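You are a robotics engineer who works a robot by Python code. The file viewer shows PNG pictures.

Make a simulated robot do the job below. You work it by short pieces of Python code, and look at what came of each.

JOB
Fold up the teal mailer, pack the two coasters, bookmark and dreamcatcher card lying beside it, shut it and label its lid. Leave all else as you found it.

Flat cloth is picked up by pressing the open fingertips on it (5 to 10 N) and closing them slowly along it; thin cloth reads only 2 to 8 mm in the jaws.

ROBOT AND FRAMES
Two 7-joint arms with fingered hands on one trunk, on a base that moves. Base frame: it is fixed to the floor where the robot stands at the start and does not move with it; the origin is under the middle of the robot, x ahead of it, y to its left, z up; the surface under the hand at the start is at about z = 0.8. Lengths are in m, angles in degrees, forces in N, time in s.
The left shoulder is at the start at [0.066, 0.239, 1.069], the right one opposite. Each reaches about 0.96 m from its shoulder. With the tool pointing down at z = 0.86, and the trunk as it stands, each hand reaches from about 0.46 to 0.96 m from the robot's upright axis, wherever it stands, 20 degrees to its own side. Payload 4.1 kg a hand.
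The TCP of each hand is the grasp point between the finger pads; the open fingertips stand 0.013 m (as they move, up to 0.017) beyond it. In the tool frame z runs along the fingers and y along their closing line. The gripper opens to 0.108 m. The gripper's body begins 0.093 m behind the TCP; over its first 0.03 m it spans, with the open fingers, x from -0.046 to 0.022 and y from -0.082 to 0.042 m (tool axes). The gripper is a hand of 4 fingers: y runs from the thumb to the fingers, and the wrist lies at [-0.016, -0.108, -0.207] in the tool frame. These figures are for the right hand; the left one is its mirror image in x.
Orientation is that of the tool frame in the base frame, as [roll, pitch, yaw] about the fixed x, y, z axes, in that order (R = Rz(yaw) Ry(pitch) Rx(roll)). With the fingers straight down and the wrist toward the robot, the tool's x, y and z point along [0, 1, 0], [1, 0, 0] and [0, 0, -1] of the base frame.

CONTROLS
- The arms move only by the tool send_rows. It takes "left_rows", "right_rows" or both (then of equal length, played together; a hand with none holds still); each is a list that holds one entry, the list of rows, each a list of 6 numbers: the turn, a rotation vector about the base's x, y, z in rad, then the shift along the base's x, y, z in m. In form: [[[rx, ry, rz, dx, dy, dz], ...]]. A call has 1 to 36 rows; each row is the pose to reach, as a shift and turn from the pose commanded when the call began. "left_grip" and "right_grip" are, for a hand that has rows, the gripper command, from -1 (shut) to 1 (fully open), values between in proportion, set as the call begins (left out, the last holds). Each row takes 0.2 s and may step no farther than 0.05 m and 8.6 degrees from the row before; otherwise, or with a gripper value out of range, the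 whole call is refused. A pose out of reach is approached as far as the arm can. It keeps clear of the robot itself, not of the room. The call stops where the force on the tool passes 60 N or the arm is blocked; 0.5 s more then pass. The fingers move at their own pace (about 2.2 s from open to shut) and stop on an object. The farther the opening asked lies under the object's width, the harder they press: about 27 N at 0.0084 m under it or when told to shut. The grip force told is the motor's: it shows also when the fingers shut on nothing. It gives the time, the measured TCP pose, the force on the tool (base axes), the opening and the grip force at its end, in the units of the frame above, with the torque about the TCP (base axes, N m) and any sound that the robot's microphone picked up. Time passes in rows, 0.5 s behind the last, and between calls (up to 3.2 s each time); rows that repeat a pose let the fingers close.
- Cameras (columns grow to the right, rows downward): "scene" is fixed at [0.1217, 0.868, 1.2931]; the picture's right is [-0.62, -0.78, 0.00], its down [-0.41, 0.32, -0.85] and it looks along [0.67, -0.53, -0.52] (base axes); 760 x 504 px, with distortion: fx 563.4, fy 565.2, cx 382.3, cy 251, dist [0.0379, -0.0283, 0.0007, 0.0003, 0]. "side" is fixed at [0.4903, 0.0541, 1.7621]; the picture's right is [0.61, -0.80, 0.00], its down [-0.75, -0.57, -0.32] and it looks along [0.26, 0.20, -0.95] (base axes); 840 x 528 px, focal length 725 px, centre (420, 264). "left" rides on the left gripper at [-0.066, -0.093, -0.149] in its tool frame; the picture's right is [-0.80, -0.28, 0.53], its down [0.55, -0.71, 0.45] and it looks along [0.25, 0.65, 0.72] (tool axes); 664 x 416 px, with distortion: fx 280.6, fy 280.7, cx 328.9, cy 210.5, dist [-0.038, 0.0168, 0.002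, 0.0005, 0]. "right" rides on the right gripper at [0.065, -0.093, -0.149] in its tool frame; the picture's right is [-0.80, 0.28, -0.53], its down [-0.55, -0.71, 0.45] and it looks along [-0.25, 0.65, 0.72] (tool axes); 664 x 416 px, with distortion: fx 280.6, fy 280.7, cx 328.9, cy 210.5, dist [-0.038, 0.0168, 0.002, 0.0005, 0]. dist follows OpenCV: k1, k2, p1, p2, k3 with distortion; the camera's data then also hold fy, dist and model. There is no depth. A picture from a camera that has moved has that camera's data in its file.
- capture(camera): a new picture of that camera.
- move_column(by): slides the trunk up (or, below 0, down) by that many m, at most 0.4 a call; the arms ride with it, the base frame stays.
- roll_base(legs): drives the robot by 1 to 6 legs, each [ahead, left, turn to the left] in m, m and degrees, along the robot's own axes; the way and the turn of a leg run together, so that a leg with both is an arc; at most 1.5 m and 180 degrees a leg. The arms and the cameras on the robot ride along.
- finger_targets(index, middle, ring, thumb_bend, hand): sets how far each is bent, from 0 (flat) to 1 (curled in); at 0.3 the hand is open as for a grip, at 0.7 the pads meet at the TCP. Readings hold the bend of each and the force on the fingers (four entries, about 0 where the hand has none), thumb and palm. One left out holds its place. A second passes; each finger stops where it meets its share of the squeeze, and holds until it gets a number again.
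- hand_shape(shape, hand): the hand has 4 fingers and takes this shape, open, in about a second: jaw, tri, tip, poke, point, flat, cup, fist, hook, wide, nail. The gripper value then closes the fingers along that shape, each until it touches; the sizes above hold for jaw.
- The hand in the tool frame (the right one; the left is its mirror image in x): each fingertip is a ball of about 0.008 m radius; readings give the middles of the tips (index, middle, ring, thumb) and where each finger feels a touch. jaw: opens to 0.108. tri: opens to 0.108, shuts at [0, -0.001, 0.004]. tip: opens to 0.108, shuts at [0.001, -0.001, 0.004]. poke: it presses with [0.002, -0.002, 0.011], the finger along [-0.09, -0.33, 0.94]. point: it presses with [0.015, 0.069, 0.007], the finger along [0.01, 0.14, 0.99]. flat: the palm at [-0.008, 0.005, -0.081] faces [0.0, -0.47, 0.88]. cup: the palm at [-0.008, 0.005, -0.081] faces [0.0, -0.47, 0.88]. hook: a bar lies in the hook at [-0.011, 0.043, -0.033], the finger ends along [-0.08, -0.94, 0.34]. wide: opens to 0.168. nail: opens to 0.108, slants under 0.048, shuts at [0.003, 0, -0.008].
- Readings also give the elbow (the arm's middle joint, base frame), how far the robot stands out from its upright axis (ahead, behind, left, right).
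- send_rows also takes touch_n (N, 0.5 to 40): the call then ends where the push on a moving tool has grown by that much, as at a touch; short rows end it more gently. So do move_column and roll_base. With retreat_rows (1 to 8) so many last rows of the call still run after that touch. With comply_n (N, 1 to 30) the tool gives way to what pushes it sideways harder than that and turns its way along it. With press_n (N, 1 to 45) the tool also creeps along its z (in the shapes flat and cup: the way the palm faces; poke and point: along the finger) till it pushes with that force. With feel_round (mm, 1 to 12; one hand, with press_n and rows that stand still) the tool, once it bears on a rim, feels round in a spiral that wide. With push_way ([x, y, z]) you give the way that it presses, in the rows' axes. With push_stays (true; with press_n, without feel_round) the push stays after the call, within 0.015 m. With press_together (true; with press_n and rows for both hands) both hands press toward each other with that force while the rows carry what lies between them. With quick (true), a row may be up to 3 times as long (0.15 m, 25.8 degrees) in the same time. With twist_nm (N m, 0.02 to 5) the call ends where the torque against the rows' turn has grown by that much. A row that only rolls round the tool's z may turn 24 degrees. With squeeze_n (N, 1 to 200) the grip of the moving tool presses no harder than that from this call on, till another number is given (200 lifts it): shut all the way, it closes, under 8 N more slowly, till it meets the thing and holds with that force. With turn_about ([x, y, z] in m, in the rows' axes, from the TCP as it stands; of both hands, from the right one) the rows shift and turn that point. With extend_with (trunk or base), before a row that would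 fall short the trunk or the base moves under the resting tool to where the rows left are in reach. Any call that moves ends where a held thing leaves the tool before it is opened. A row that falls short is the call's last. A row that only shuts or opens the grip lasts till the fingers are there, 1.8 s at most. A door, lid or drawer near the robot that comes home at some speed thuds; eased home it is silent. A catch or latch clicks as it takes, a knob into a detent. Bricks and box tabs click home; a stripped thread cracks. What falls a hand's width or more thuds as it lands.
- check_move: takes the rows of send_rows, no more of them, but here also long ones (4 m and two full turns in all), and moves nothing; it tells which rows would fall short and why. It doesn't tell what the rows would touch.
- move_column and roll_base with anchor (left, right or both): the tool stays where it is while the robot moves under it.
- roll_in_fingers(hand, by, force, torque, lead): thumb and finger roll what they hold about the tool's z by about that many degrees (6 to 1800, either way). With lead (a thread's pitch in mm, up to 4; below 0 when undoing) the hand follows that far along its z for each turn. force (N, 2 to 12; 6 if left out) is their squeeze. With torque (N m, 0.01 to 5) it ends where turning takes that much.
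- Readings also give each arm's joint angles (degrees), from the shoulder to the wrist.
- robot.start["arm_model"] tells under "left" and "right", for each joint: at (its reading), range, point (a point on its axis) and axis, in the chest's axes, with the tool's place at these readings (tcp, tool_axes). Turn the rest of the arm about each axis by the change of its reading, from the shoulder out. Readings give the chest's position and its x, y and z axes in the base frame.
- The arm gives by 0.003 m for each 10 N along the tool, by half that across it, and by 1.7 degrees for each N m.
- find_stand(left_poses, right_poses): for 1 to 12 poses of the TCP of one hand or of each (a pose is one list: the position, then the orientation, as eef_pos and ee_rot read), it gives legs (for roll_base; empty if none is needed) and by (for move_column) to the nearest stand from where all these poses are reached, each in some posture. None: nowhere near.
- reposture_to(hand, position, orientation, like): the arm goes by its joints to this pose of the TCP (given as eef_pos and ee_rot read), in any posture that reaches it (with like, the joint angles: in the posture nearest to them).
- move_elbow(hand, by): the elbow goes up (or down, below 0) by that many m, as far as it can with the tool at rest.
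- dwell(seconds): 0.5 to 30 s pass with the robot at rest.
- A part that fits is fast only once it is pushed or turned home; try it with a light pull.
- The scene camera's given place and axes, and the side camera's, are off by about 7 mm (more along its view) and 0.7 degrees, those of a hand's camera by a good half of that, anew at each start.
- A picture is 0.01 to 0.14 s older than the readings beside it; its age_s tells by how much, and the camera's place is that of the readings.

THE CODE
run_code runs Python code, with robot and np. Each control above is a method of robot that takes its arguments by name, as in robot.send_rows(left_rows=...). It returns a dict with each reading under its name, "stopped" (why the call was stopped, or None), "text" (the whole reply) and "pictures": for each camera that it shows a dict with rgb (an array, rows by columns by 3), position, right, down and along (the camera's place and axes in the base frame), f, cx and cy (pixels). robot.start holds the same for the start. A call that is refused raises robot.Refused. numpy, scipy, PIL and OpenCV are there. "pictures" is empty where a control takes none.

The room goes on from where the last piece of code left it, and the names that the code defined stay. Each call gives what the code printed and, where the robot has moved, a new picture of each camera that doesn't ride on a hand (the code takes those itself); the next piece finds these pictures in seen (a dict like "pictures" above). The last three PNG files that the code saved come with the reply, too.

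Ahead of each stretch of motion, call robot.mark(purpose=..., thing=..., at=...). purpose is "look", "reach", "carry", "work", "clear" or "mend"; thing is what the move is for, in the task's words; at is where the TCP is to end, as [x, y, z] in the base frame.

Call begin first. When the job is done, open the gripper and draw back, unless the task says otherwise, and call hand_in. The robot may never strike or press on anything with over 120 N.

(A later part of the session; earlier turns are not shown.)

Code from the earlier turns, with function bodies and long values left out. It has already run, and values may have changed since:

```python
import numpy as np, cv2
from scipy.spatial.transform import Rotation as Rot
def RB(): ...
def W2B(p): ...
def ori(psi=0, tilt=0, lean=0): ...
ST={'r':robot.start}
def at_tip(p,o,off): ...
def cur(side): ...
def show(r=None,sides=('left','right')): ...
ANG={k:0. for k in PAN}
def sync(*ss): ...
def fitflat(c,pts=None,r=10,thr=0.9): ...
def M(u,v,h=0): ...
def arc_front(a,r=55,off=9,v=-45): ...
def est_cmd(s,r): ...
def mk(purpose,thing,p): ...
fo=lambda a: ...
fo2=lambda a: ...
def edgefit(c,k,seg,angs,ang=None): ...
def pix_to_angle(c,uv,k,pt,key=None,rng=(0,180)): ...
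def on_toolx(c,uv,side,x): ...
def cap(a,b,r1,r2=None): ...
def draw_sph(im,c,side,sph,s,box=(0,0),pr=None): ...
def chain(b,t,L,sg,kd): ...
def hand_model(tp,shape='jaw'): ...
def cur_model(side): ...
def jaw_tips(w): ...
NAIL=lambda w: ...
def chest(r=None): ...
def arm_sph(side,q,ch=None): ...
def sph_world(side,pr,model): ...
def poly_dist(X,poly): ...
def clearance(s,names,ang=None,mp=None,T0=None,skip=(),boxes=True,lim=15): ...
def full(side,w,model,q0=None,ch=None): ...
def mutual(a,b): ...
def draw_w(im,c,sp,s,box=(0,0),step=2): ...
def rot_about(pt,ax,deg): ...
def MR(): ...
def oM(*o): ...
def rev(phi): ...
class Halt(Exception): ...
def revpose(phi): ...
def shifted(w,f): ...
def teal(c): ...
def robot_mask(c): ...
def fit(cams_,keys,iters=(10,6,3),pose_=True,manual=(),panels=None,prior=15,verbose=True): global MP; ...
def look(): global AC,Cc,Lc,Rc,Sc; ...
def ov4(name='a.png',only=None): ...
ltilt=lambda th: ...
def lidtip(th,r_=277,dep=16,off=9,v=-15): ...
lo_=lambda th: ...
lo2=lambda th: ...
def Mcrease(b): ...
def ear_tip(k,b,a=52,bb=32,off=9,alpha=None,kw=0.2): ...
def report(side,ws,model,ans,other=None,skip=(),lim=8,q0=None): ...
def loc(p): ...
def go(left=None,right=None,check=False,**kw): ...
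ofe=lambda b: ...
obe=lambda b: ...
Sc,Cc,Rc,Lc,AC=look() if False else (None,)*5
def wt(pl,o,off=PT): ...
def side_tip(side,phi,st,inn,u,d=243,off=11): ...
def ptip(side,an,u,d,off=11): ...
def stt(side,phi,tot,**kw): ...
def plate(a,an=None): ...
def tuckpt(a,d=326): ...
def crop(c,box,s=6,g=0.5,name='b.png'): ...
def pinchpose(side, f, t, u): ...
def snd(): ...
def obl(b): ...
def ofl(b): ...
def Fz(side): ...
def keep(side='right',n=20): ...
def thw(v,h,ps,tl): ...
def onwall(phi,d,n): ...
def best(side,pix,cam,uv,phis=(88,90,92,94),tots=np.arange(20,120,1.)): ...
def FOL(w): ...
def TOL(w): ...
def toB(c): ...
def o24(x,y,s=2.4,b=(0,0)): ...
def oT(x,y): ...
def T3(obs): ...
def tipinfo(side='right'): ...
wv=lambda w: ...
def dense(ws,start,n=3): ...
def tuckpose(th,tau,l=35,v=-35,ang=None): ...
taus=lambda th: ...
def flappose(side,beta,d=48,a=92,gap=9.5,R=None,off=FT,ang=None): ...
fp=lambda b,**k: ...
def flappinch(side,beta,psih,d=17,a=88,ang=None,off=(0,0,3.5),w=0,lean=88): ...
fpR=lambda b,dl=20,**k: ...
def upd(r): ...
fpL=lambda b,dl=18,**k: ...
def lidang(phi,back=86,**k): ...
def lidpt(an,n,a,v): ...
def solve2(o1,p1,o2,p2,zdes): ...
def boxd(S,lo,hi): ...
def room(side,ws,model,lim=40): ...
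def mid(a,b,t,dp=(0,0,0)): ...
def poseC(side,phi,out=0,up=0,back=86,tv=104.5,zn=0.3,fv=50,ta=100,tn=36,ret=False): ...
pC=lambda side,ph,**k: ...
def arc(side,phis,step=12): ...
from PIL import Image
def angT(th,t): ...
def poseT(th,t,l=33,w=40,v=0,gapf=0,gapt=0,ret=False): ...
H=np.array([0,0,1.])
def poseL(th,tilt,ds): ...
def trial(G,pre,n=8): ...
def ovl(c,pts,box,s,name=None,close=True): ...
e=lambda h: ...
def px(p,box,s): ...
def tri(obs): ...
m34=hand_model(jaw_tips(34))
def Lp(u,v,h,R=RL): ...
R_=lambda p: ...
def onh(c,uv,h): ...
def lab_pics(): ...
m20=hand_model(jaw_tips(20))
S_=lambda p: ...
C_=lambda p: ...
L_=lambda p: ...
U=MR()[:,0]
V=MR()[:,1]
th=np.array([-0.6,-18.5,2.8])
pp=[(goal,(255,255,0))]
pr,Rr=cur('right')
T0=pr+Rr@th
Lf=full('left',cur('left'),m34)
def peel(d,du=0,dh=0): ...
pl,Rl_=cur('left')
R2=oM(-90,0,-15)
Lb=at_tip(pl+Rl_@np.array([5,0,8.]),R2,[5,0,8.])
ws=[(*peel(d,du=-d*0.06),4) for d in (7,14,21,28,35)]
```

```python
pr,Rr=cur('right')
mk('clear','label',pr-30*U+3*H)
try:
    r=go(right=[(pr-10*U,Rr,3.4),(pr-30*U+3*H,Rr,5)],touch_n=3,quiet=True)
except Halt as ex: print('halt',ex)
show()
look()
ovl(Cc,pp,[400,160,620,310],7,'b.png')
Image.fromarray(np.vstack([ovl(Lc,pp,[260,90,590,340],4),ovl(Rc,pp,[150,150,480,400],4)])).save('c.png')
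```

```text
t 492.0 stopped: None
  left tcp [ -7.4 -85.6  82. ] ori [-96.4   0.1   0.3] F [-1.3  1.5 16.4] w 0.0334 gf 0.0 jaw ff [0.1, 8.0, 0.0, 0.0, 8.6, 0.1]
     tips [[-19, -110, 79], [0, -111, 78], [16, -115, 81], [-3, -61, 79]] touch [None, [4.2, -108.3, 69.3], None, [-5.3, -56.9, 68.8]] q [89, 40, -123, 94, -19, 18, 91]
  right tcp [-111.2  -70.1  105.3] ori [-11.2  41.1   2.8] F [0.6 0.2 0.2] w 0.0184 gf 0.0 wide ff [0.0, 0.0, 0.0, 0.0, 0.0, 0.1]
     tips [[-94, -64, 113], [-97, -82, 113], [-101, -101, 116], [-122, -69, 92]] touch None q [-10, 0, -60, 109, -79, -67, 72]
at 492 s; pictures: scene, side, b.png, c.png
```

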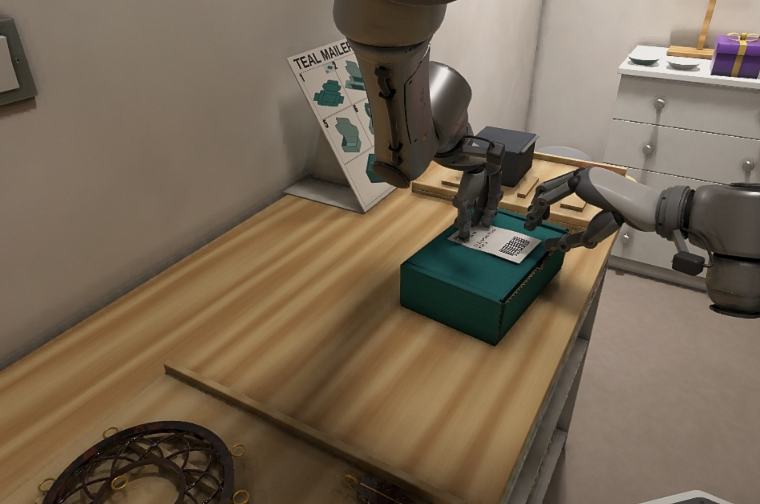

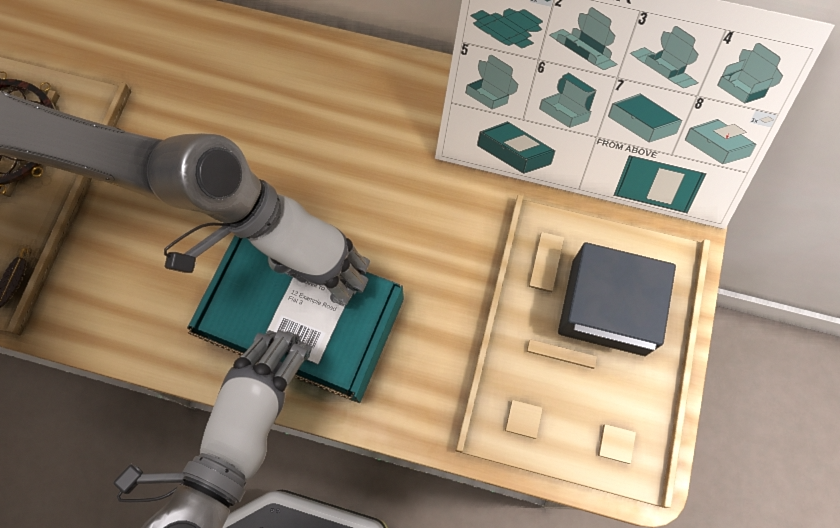

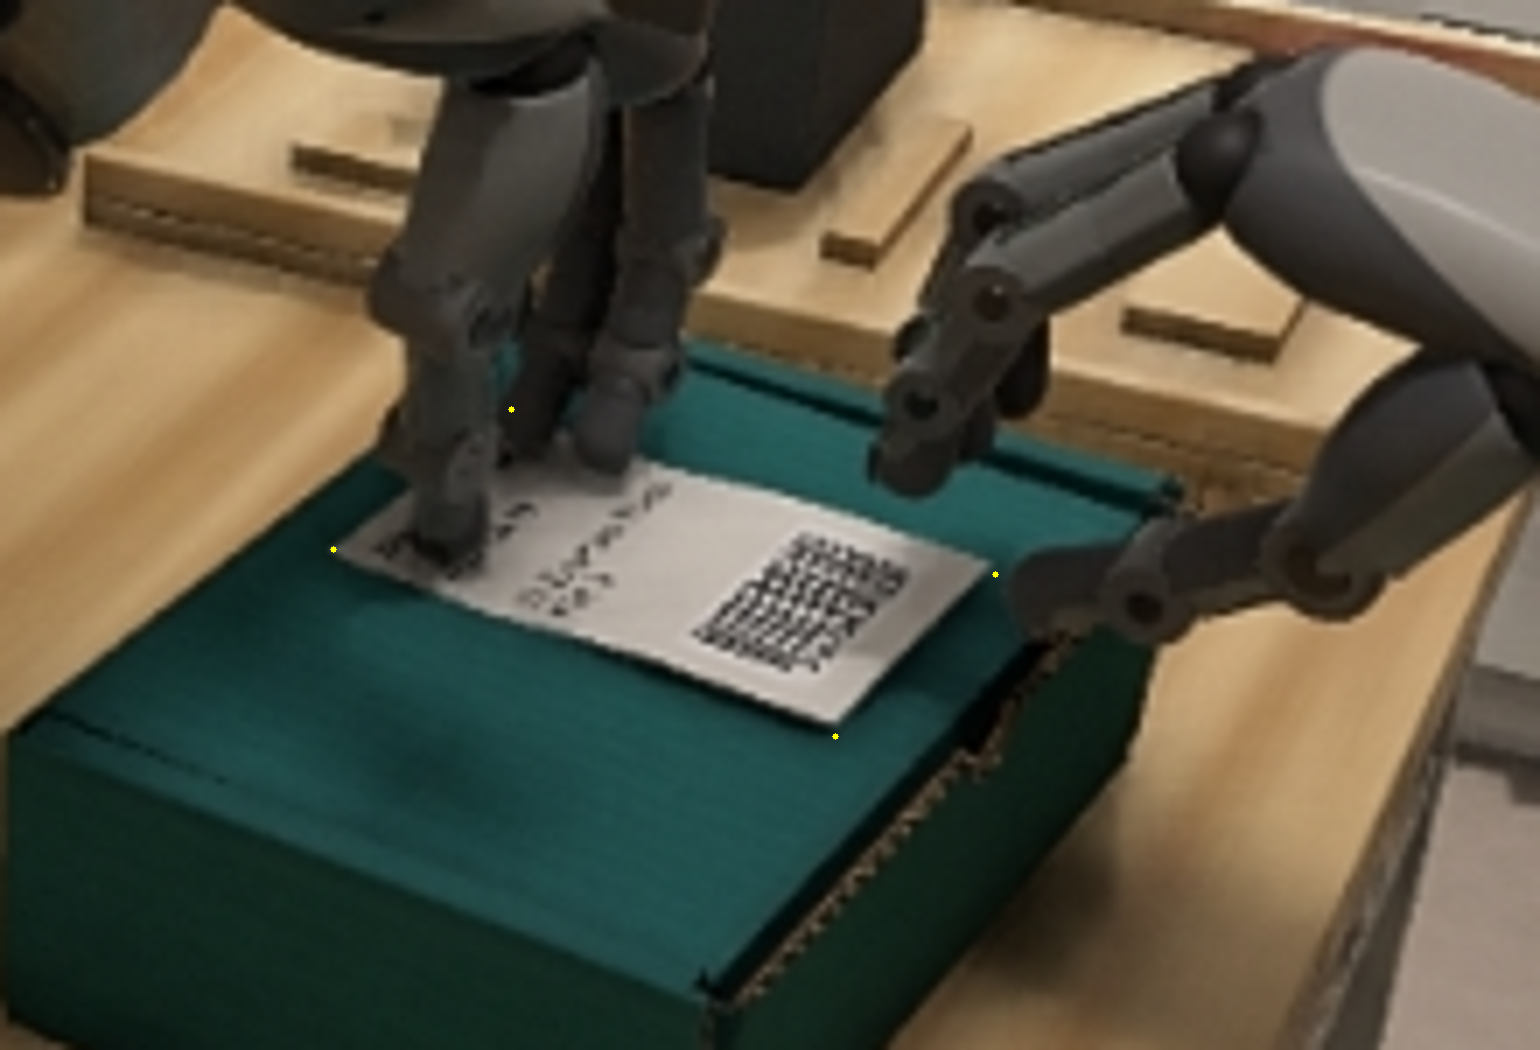

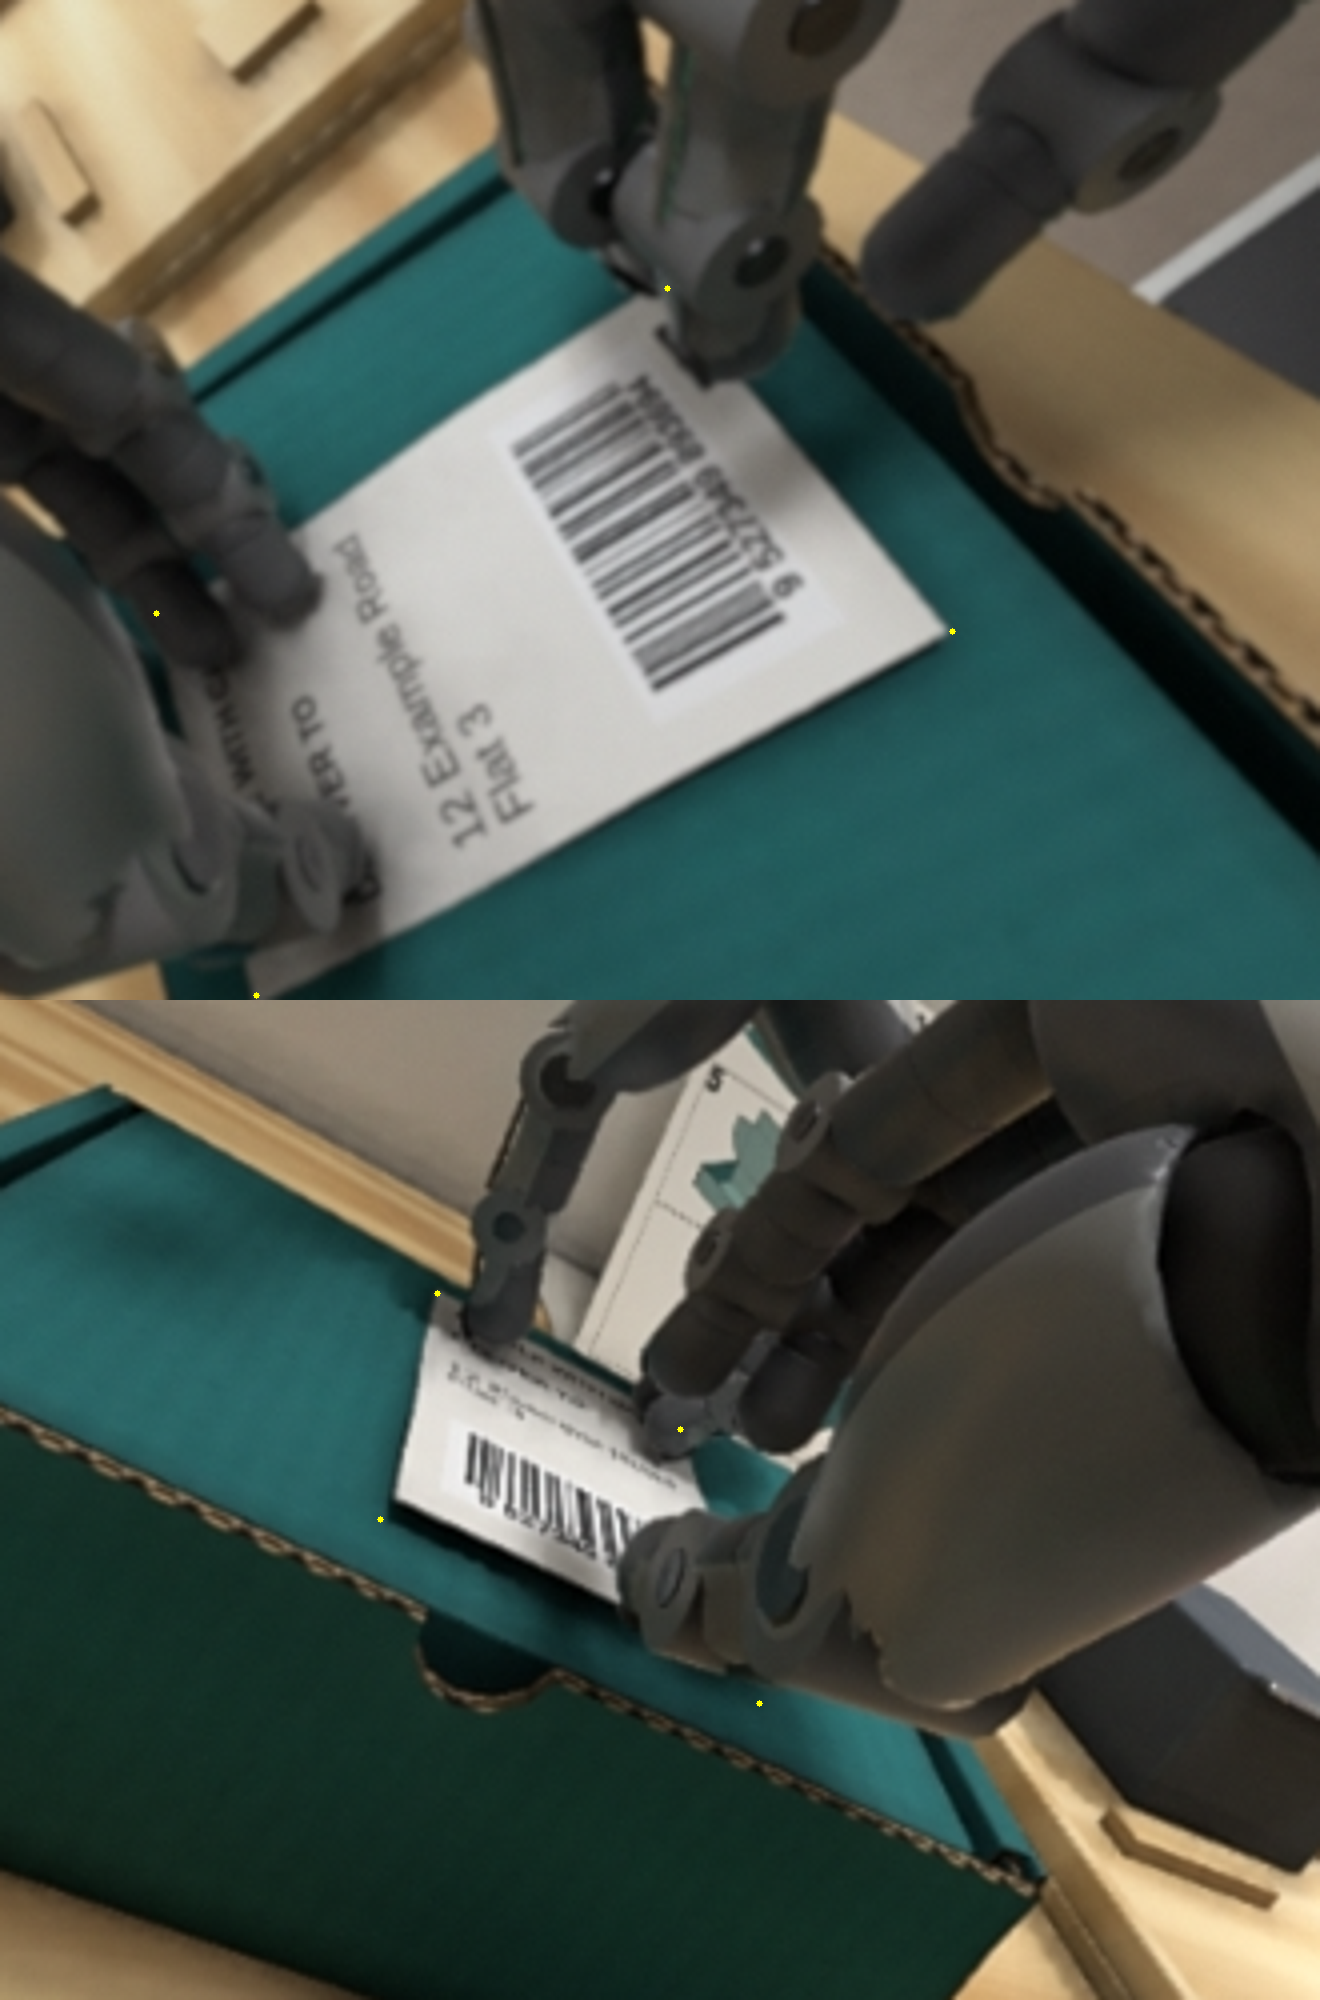

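```python
fit(AC,[],iters=(4,3,2),pose_=True);U=MR()[:,0];V=MR()[:,1]
pr,Rr=cur('right');Rb=oM(0,50,0);tp18=np.array(jaw_tips(19),float)
def Bk(u,h): 
    p=M(u,-32,0);p[2]=h;return at_tip(p,Rb,tp18[1])
b1=Bk(-102,92);b2=Bk(-98,56);b3=Bk(-88,52)
report('right',dense([b1,b2,b3],(pr,Rr),2),m20,ANG,other=full('left',Lp(-53,-21,80),m34),lim=15)
room('right',[b1,b2,b3],m20,lim=60)
report('left',[Lp(u,-21,81) for u in(0,-30,-53)],m34,ANG,other=full('right',b3,m20),lim=6)
go(right=[b1,b2,b3],left=[Lp(-53,-21,80)],check=True)
```

```text
MP [-40.8 -60.5  -6.9] {} n 858 med 0.52
0 [-135  -69   93] {} ('ring', 'index', -2) [106 -66  79] 
1 [-159  -68   81] {} ('ring', 'index', 23) [103 -67  86] 
2 [-157  -69   63] {'indextip/front': 12, 'middletip/front': 12} ('ring', 'index', 22) [100 -68  90] 
3 [-155  -69   45] {'indextip/front': 10, 'middle/front': 9, 'middletip/front': 8, 'ring/front': 14, 'ringtip/front': 12} ('middle', 'indextip', 21) [ 97 -68  93] 
4 [-150  -69   43] {'index/front': 10, 'indextip/front': 5, 'middle/front': 4, 'middletip/front': 3, 'ring/front': 8, 'ringtip/front': 7, 'middle/lid': 13, 'middletip/lid': 13, 'indextip/tuck': 13, 'middle/tuck': 12, 'middletip/tuck': 11} ('middle', 'indextip', 16) [ 97 -68  93] 
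5 [-145  -70   41] {'index/front': 5, 'indextip/front': 1, 'middle/front': -2, 'middletip/front': -2, 'ring/front': 3, 'ringtip/front': 2, 'index/lid': 15, 'indextip/lid': 13, 'middle/lid': 8, 'middletip/lid': 8, 'ring/lid': 12, 'ringtip/lid': 12, 'index/tuck': 14, 'indextip/tuck': 8, 'middle/tuck': 7, 'middletip/tuck': 6, 'ring/tuck': 11, 'ringtip/tuck': 10} ('middle', 'indextip', 12) [ 96 -67  94] 
0 [-159  -68   81] {'table/thumbtip': 58} [-12   7 -65 103 -93 -67  87] [np.float64(0.0)]
1 [-155  -69   45] {'table/thumbtip': 22} [-11   7 -64  97 -95 -67  93] [np.float64(0.0)]
2 [-145  -70   41] {'table/thumbtip': 18} [-10   7 -64  96 -94 -67  94] [np.float64(0.0)]
0 [-43 -81  81] {'indextip/lid': -2, 'middletip/lid': -2, 'ringtip/lid': 2, 'thumbtip/lid': -1} ('indextip', 'middle', 63) [100  13  92] 
1 [-73 -78  81] {'indextip/lid': -1, 'middletip/lid': -1, 'ringtip/lid': 2, 'thumbtip/lid': 0} ('indextip', 'middle', 34) [106   8  93] 
2 [-96 -75  81] {'indextip/lid': -1, 'middletip/lid': -1, 'ringtip/lid': 3, 'thumbtip/lid': 0, 'indextip/tuck': 4} ('indextip', 'middle', 12) [110   5  94] 
4 rows: every row is in reach
at 492 s; pictures: scene, side
```

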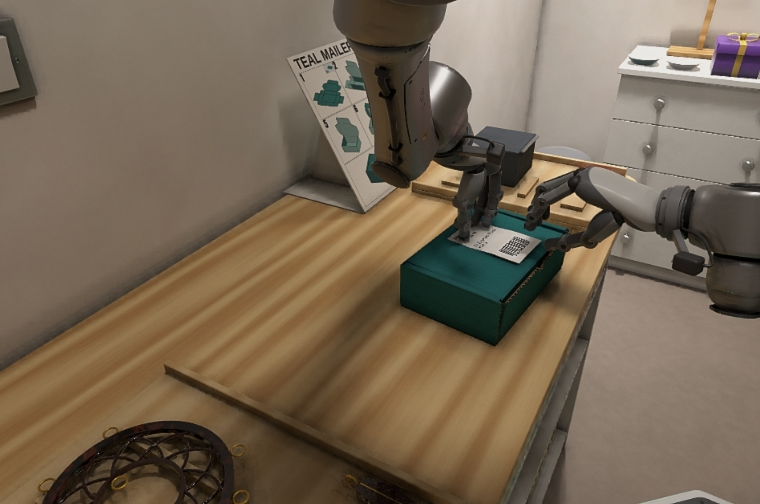

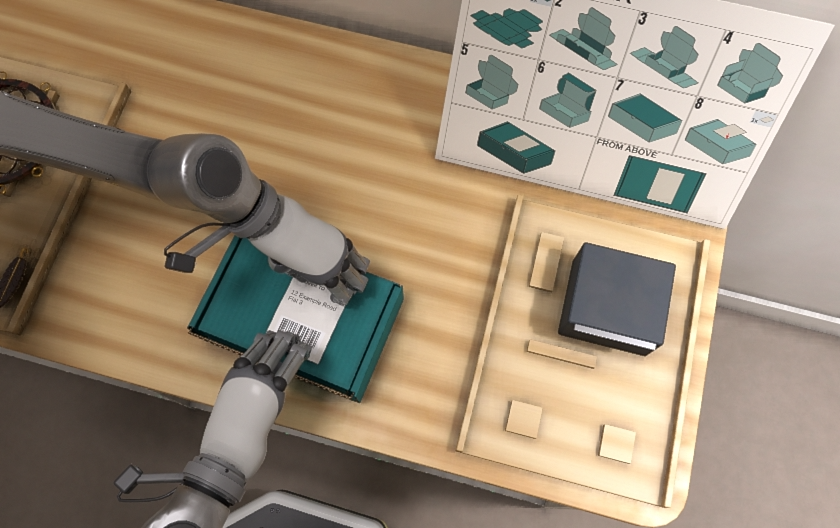

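```python
b3=Bk(-89,54)
mk('reach','mailer front wall',b3[0])
r=go(right=[(*b1,25),(*b2,20),(*Bk(-93,54),6)],quiet=True)
try: r=go(right=[(*b3,2)],touch_n=2,quiet=True)
except Halt as ex: print(ex)
pl,Rl_=cur('left');print(loc(pl))
hl=pl[2]
mk('work','label',Lp(16,-21,80)[0])
r=go(left=[(*Lp(16,-21,hl+1),4)],press_n=10,push_way=[0,0,-1],push_stays=True,quiet=True)
show()
look()
ovl(Cc,pp,[400,160,620,310],7,'b.png')
Image.fromarray(ovl(Lc,pp,[230,90,590,416],4)).save('c.png')
```

```text
[ 34.9 -21.1  75.6]
t 496.1 stopped: None
  left tcp [-25.1 -81.7  81.1] ori [-96.7  -0.2   0.3] F [2.7 0.1 7.9] w 0.0341 gf 0.1 jaw ff [2.3, 5.2, 0.1, 0.0, 0.9, 0.0]
     tips [[-36, -106, 75], [-19, -109, 77], [-1, -111, 80], [-20, -56, 78]] touch [[-40.8, -106.3, 68.5], [-14.2, -107.4, 68.1], None, [-24.2, -52.3, 68.4]] q [90, 41, -124, 98, -20, 15, 92]
  right tcp [-147.1  -70.4   44. ] ori [-7.1 50.1 -0.2] F [-2.3 -0.5 -1.1] w 0.0189 gf 0.0 wide ff [0.0, 2.1, 0.0, 0.0, 0.0, 0.1]
     tips [[-132, -63, 54], [-134, -82, 54], [-138, -100, 58], [-156, -70, 29]] touch [None, [-124.9, -82.4, 67.5], None, None] q [-10, 8, -65, 97, -93, -68, 93]
at 496 s; pictures: scene, side, b.png, c.png
```

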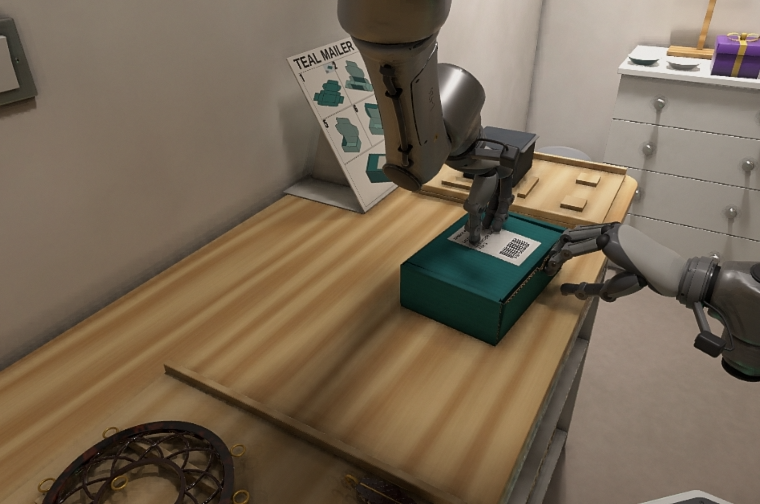

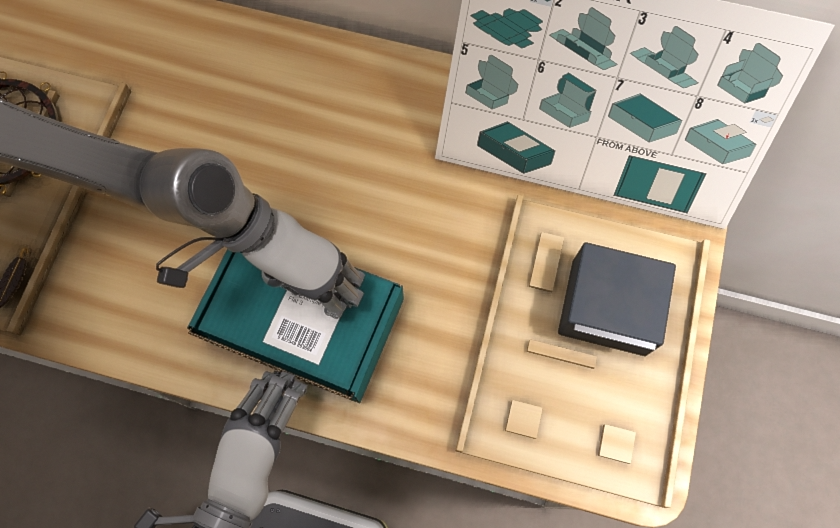

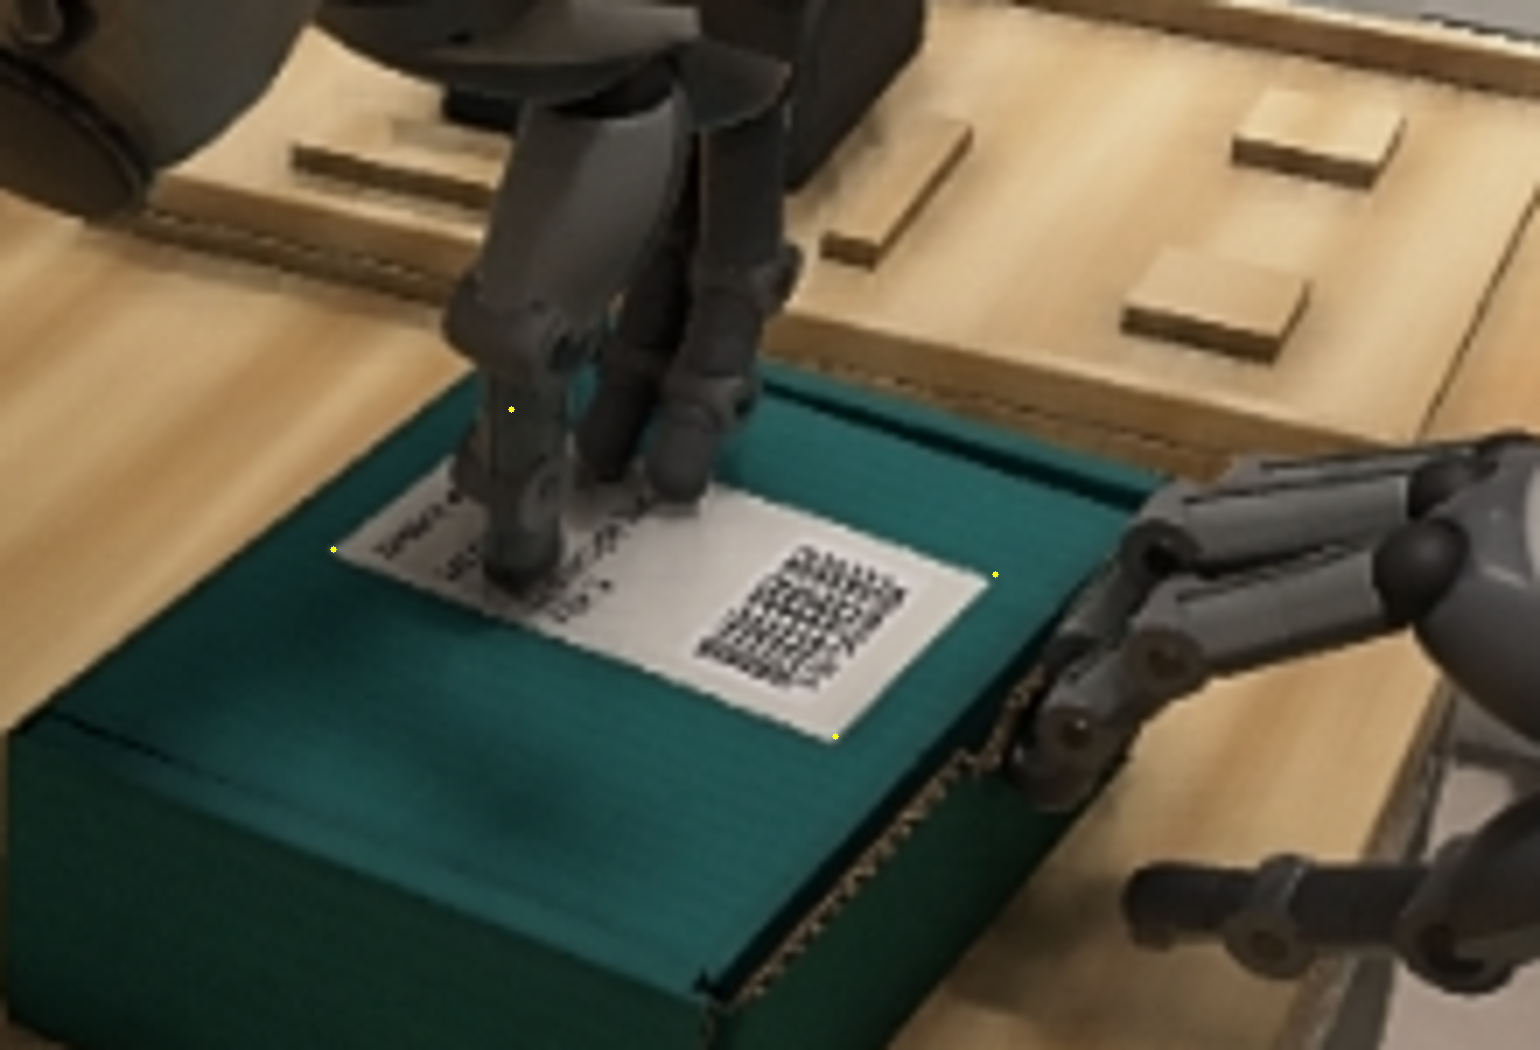

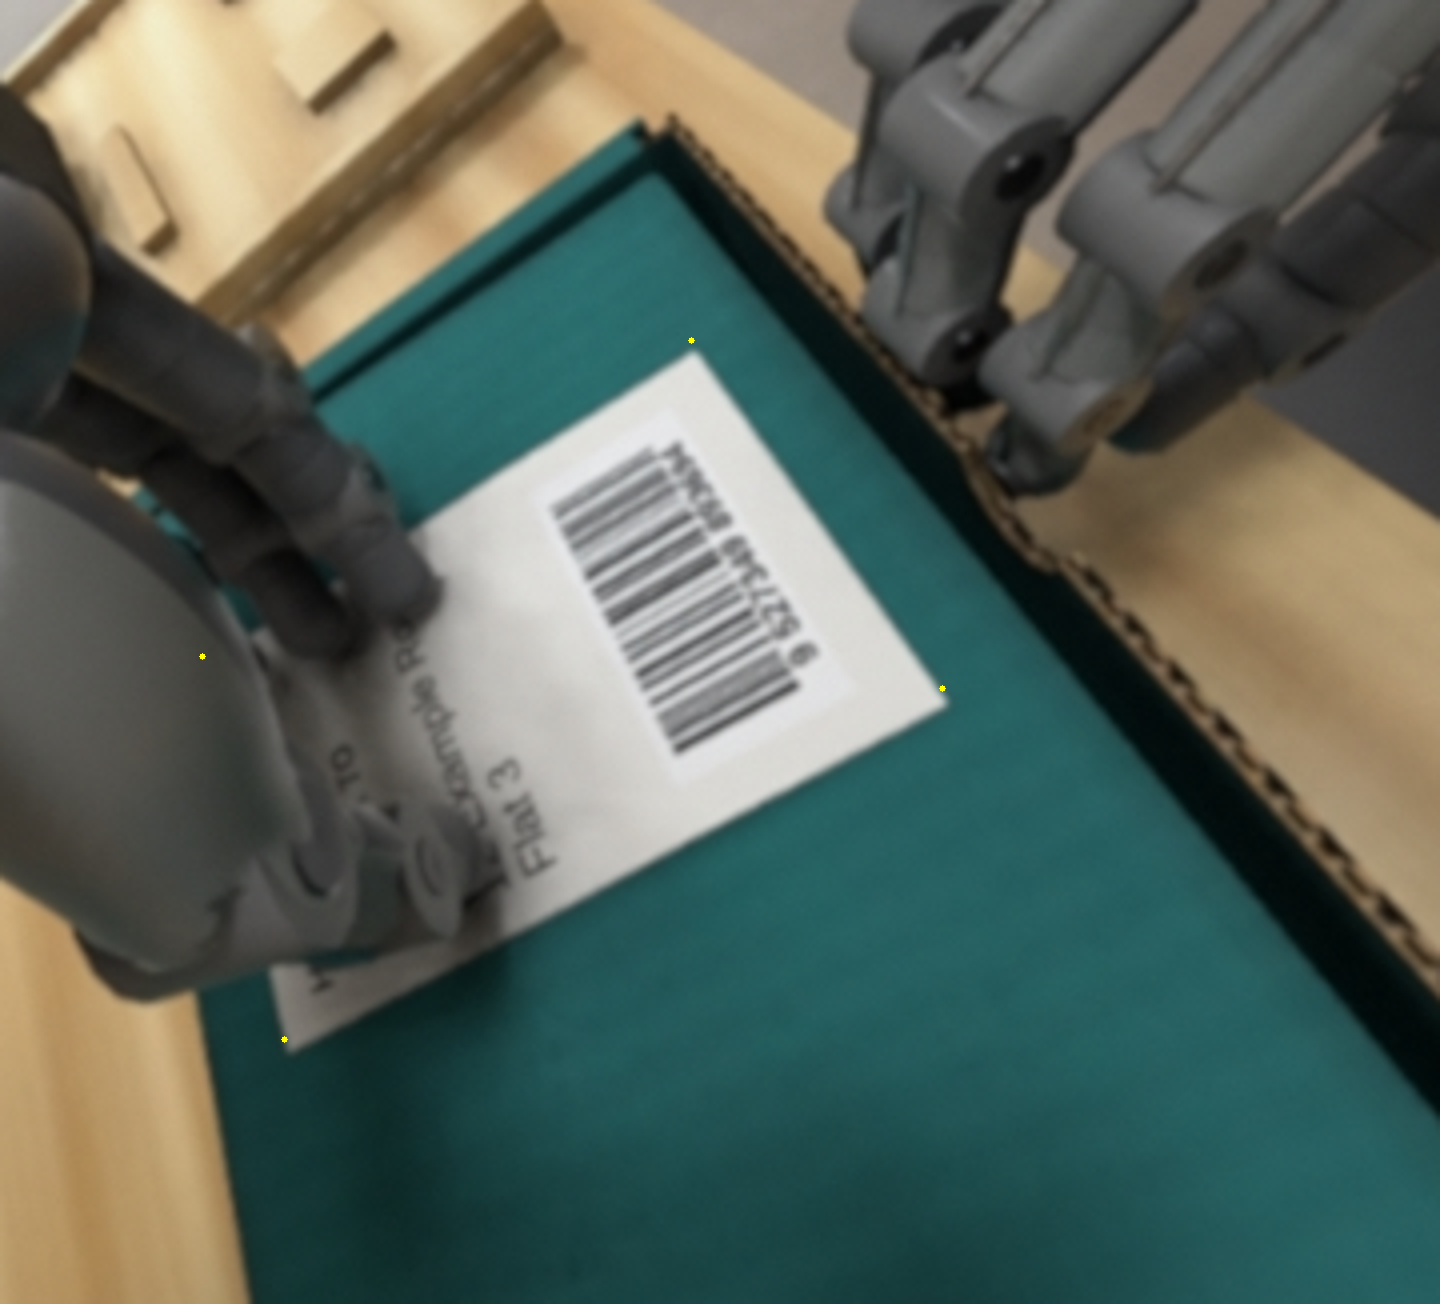

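```python
pl,Rl_=cur('left');print(loc(pl))
hl=min(max(pl[2],76.5),81)
mk('work','label',Lp(-52,-21,78)[0])
r=go(left=[(*Lp(-52,-21,hl-1.8),5),Lp(-52,-21,hl-1.8),Lp(-52,-21,hl-1.8)],press_n=12,push_way=[0,0,-1],quiet=True)
show()
look()
ovl(Cc,pp,[400,160,620,310],7,'b.png')
Image.fromarray(ovl(Lc,pp,[230,90,590,416],4)).save('c.png')
```

```text
[ 17.8 -19.2  78.7]
t 499.4 stopped: None
  left tcp [-94.  -75.7  78.8] ori [-96.4   0.4   0. ] F [ 3.2 -0.3 11.3] w 0.0343 gf 0.1 jaw ff [0.1, 8.7, 0.0, 0.0, 6.3, 0.1]
     tips [[-105, -100, 73], [-87, -101, 74], [-70, -105, 78], [-89, -50, 75]] touch [None, [-82.8, -99.2, 65.8], None, [-93.0, -46.9, 66.2]] q [91, 43, -128, 110, -23, 4, 94]
  right tcp [-147.2  -70.1   44. ] ori [-7.  50.2 -0.2] F [-2.7  0.6  0.2] w 0.0189 gf 0.1 wide ff [0.1, 2.4, 0.0, 0.0, 0.1, 0.0]
     tips [[-132, -63, 54], [-134, -82, 56], [-138, -99, 58], [-156, -70, 29]] touch [None, [-124.6, -81.6, 67.1], None, None] q [-10, 8, -65, 97, -93, -68, 93]
at 499 s; pictures: scene, side, b.png, c.png
```

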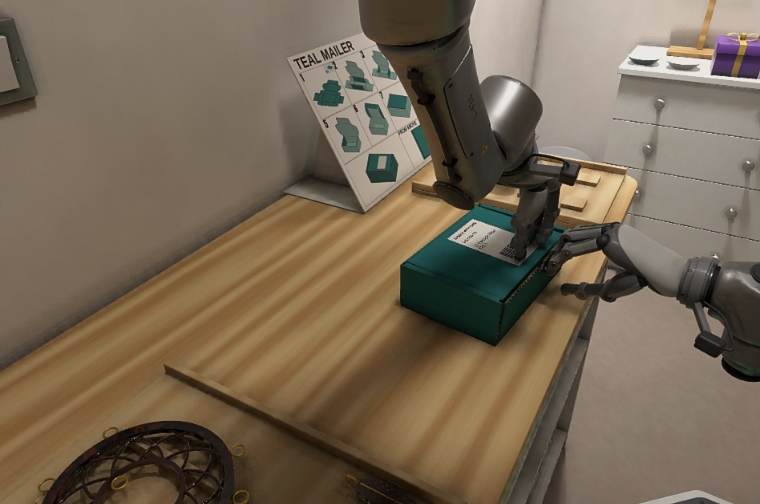

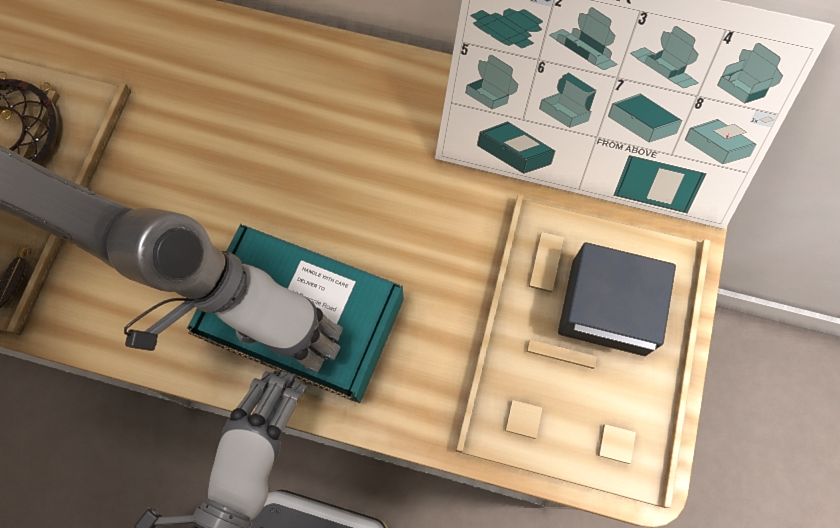

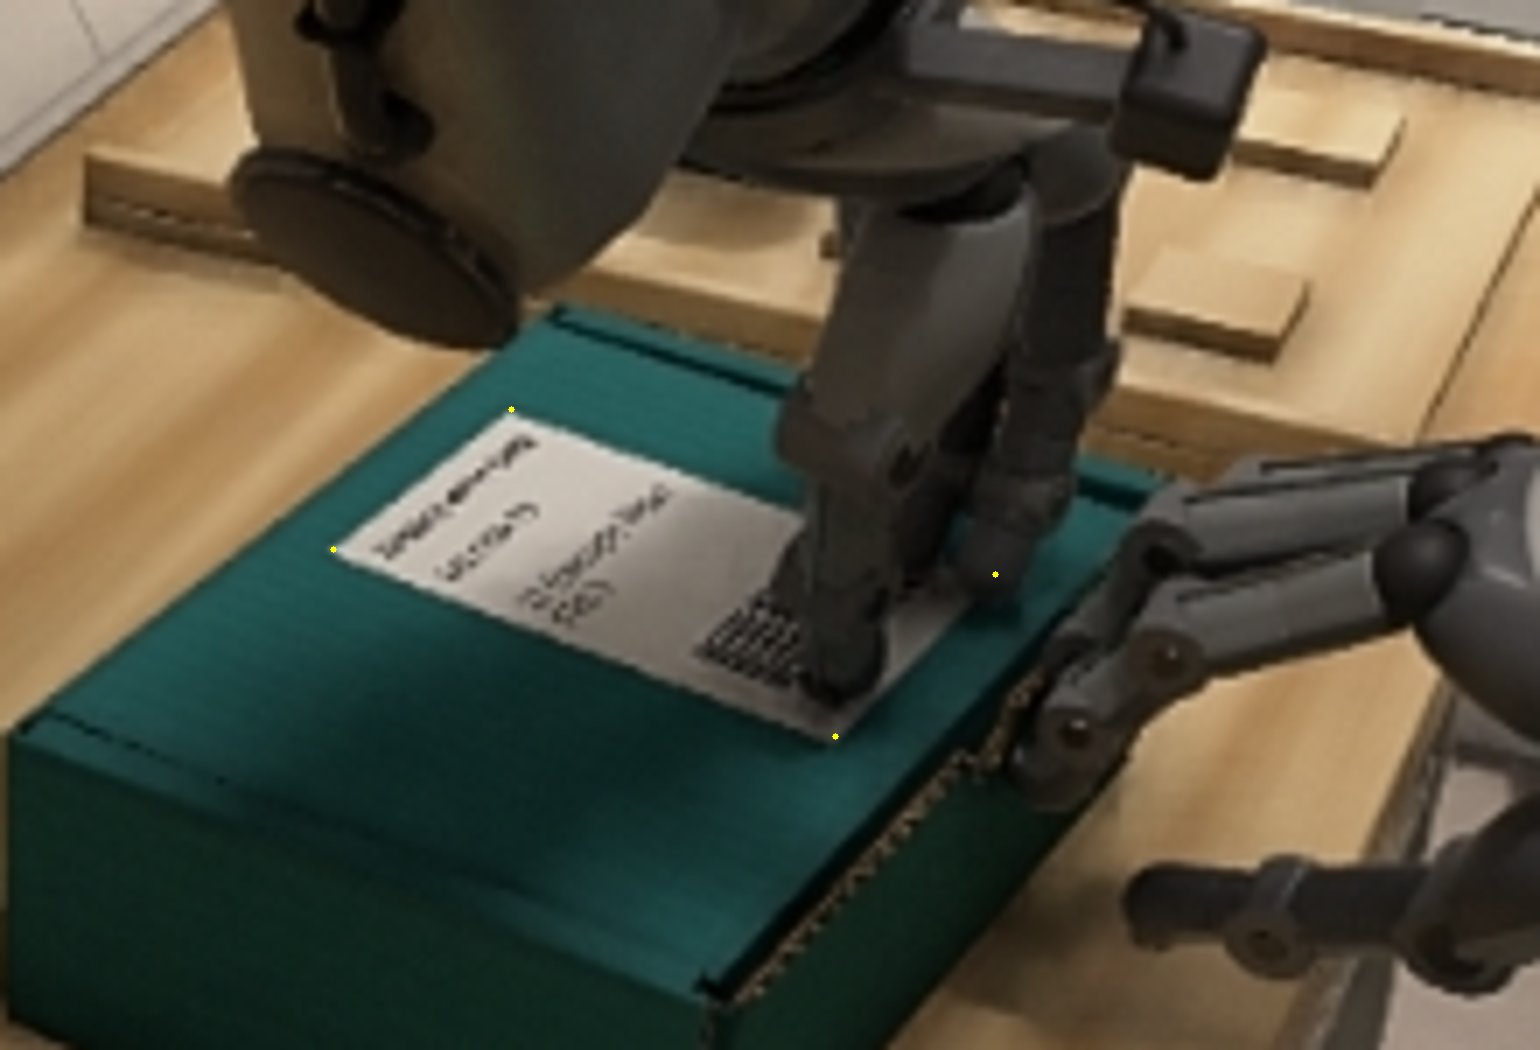

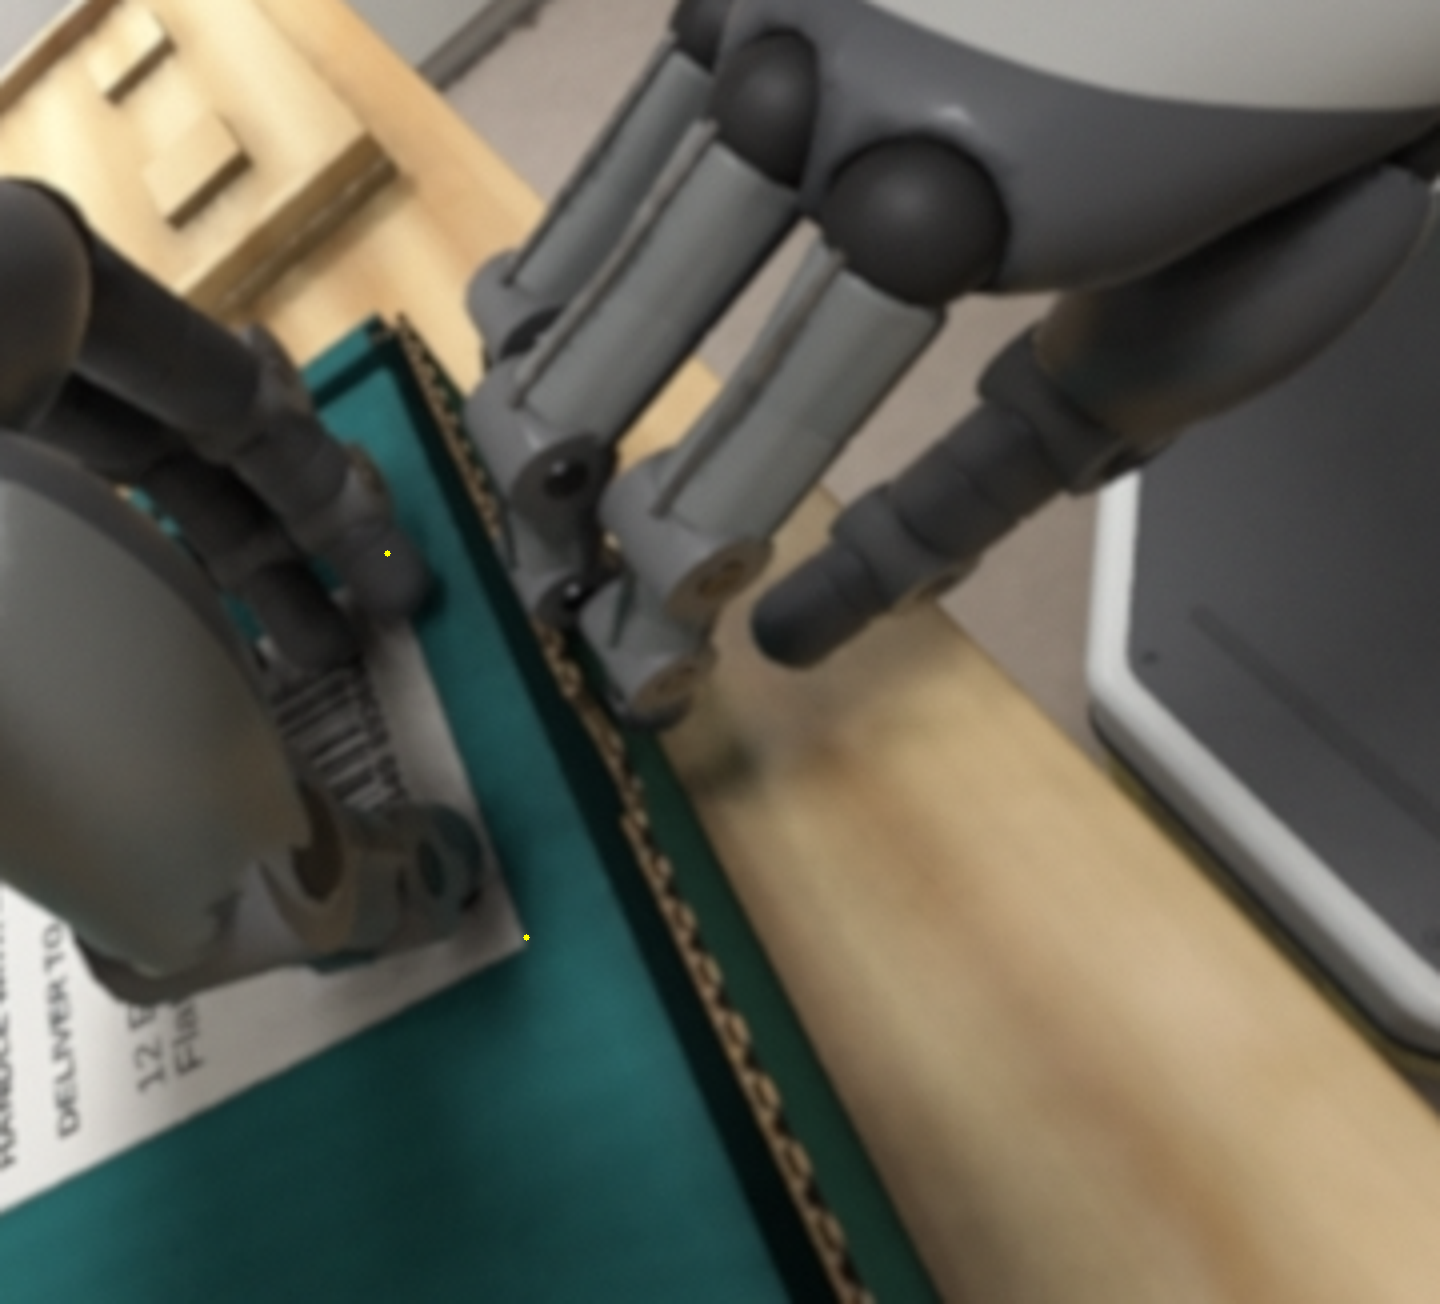

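```python
pl,Rl_=cur('left');pr,Rr=cur('right')
l1=(pl+[0,5,35],Rl_);l2=(np.array([-75,130,210.]),ori(-70,10,0))
r1=(pr-22*U+[0,-12,12],Rr);r2=(pr+[-28,-50,70],Rr);r3=(np.array([-165,-260,215.]),ori(0,35,0))
m108=hand_model(jaw_tips(108))
for a,b in ((l1,r1),(l1,r2),(l2,r3)):
    report('left',[a],m108 if a is l2 else m34,ANG,other=full('right',b,m108 if b is r3 else m20),lim=20)
room('right',dense([r1,r2],(pr,Rr),2),m20,lim=40);room('right',dense([r3],r2,3),m108,lim=40);room('left',dense([l2],l1,3),m108,lim=60)
go(left=[l1,l2],right=[r1,r2,r3],check=True)
```

```text
0 [-94 -71 110] {} ('indextip', 'middle', 36) [112   6  95] 
0 [-94 -71 110] {} ('index', 'indextip', 35) [112   6  95] 
0 [-75 130 210] {} ('indextip', 'indextip', 311) [124  13  91] 
0 [-159  -73   50] {'table/thumbtip': 27} [-11   8 -66  99 -94 -69  92] [np.float64(0.0)]
1 [-169  -78   56] {'table/thumbtip': 33} [-12   9 -66 101 -94 -69  91] [np.float64(0.0)]
2 [-173  -98   85] {} [-13  11 -66 108 -93 -68  87] [np.float64(0.0)]
3 [-176 -118  114] {} [-14  13 -65 115 -91 -67  82] [np.float64(0.0)]
0 [-172 -166  148] {} [-16  17 -62 128 -79 -64  69] [np.float64(0.0)]
1 [-169 -213  181] {} [-16  20 -58 141 -64 -66  54] [np.float64(0.0)]
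2 [-165 -260  215] {} [-22  17 -48 142 -59 -56  48] [np.float64(0.048)]
0 [-88  -4 144] {} [  93   60 -128  119  -24    6   94] [np.float64(0.0)]
1 [-81  63 177] {} [  91   75 -126  123  -24    8   92] [np.float64(0.0)]
2 [-75 130 210] {} [  89   89 -123  124  -22   13   91] [np.float64(0.0)]
8 rows: right hand would fall short: row 6, 7, 8 (row 6: the arm would meet the robot's body; short by 0.036 m and 3.0 degrees; the last pose is in reach with the trunk moved by 0.1 m; with extend_with the robot looks for a place from which the rows are in reach)
at 499 s; pictures: scene, side
```

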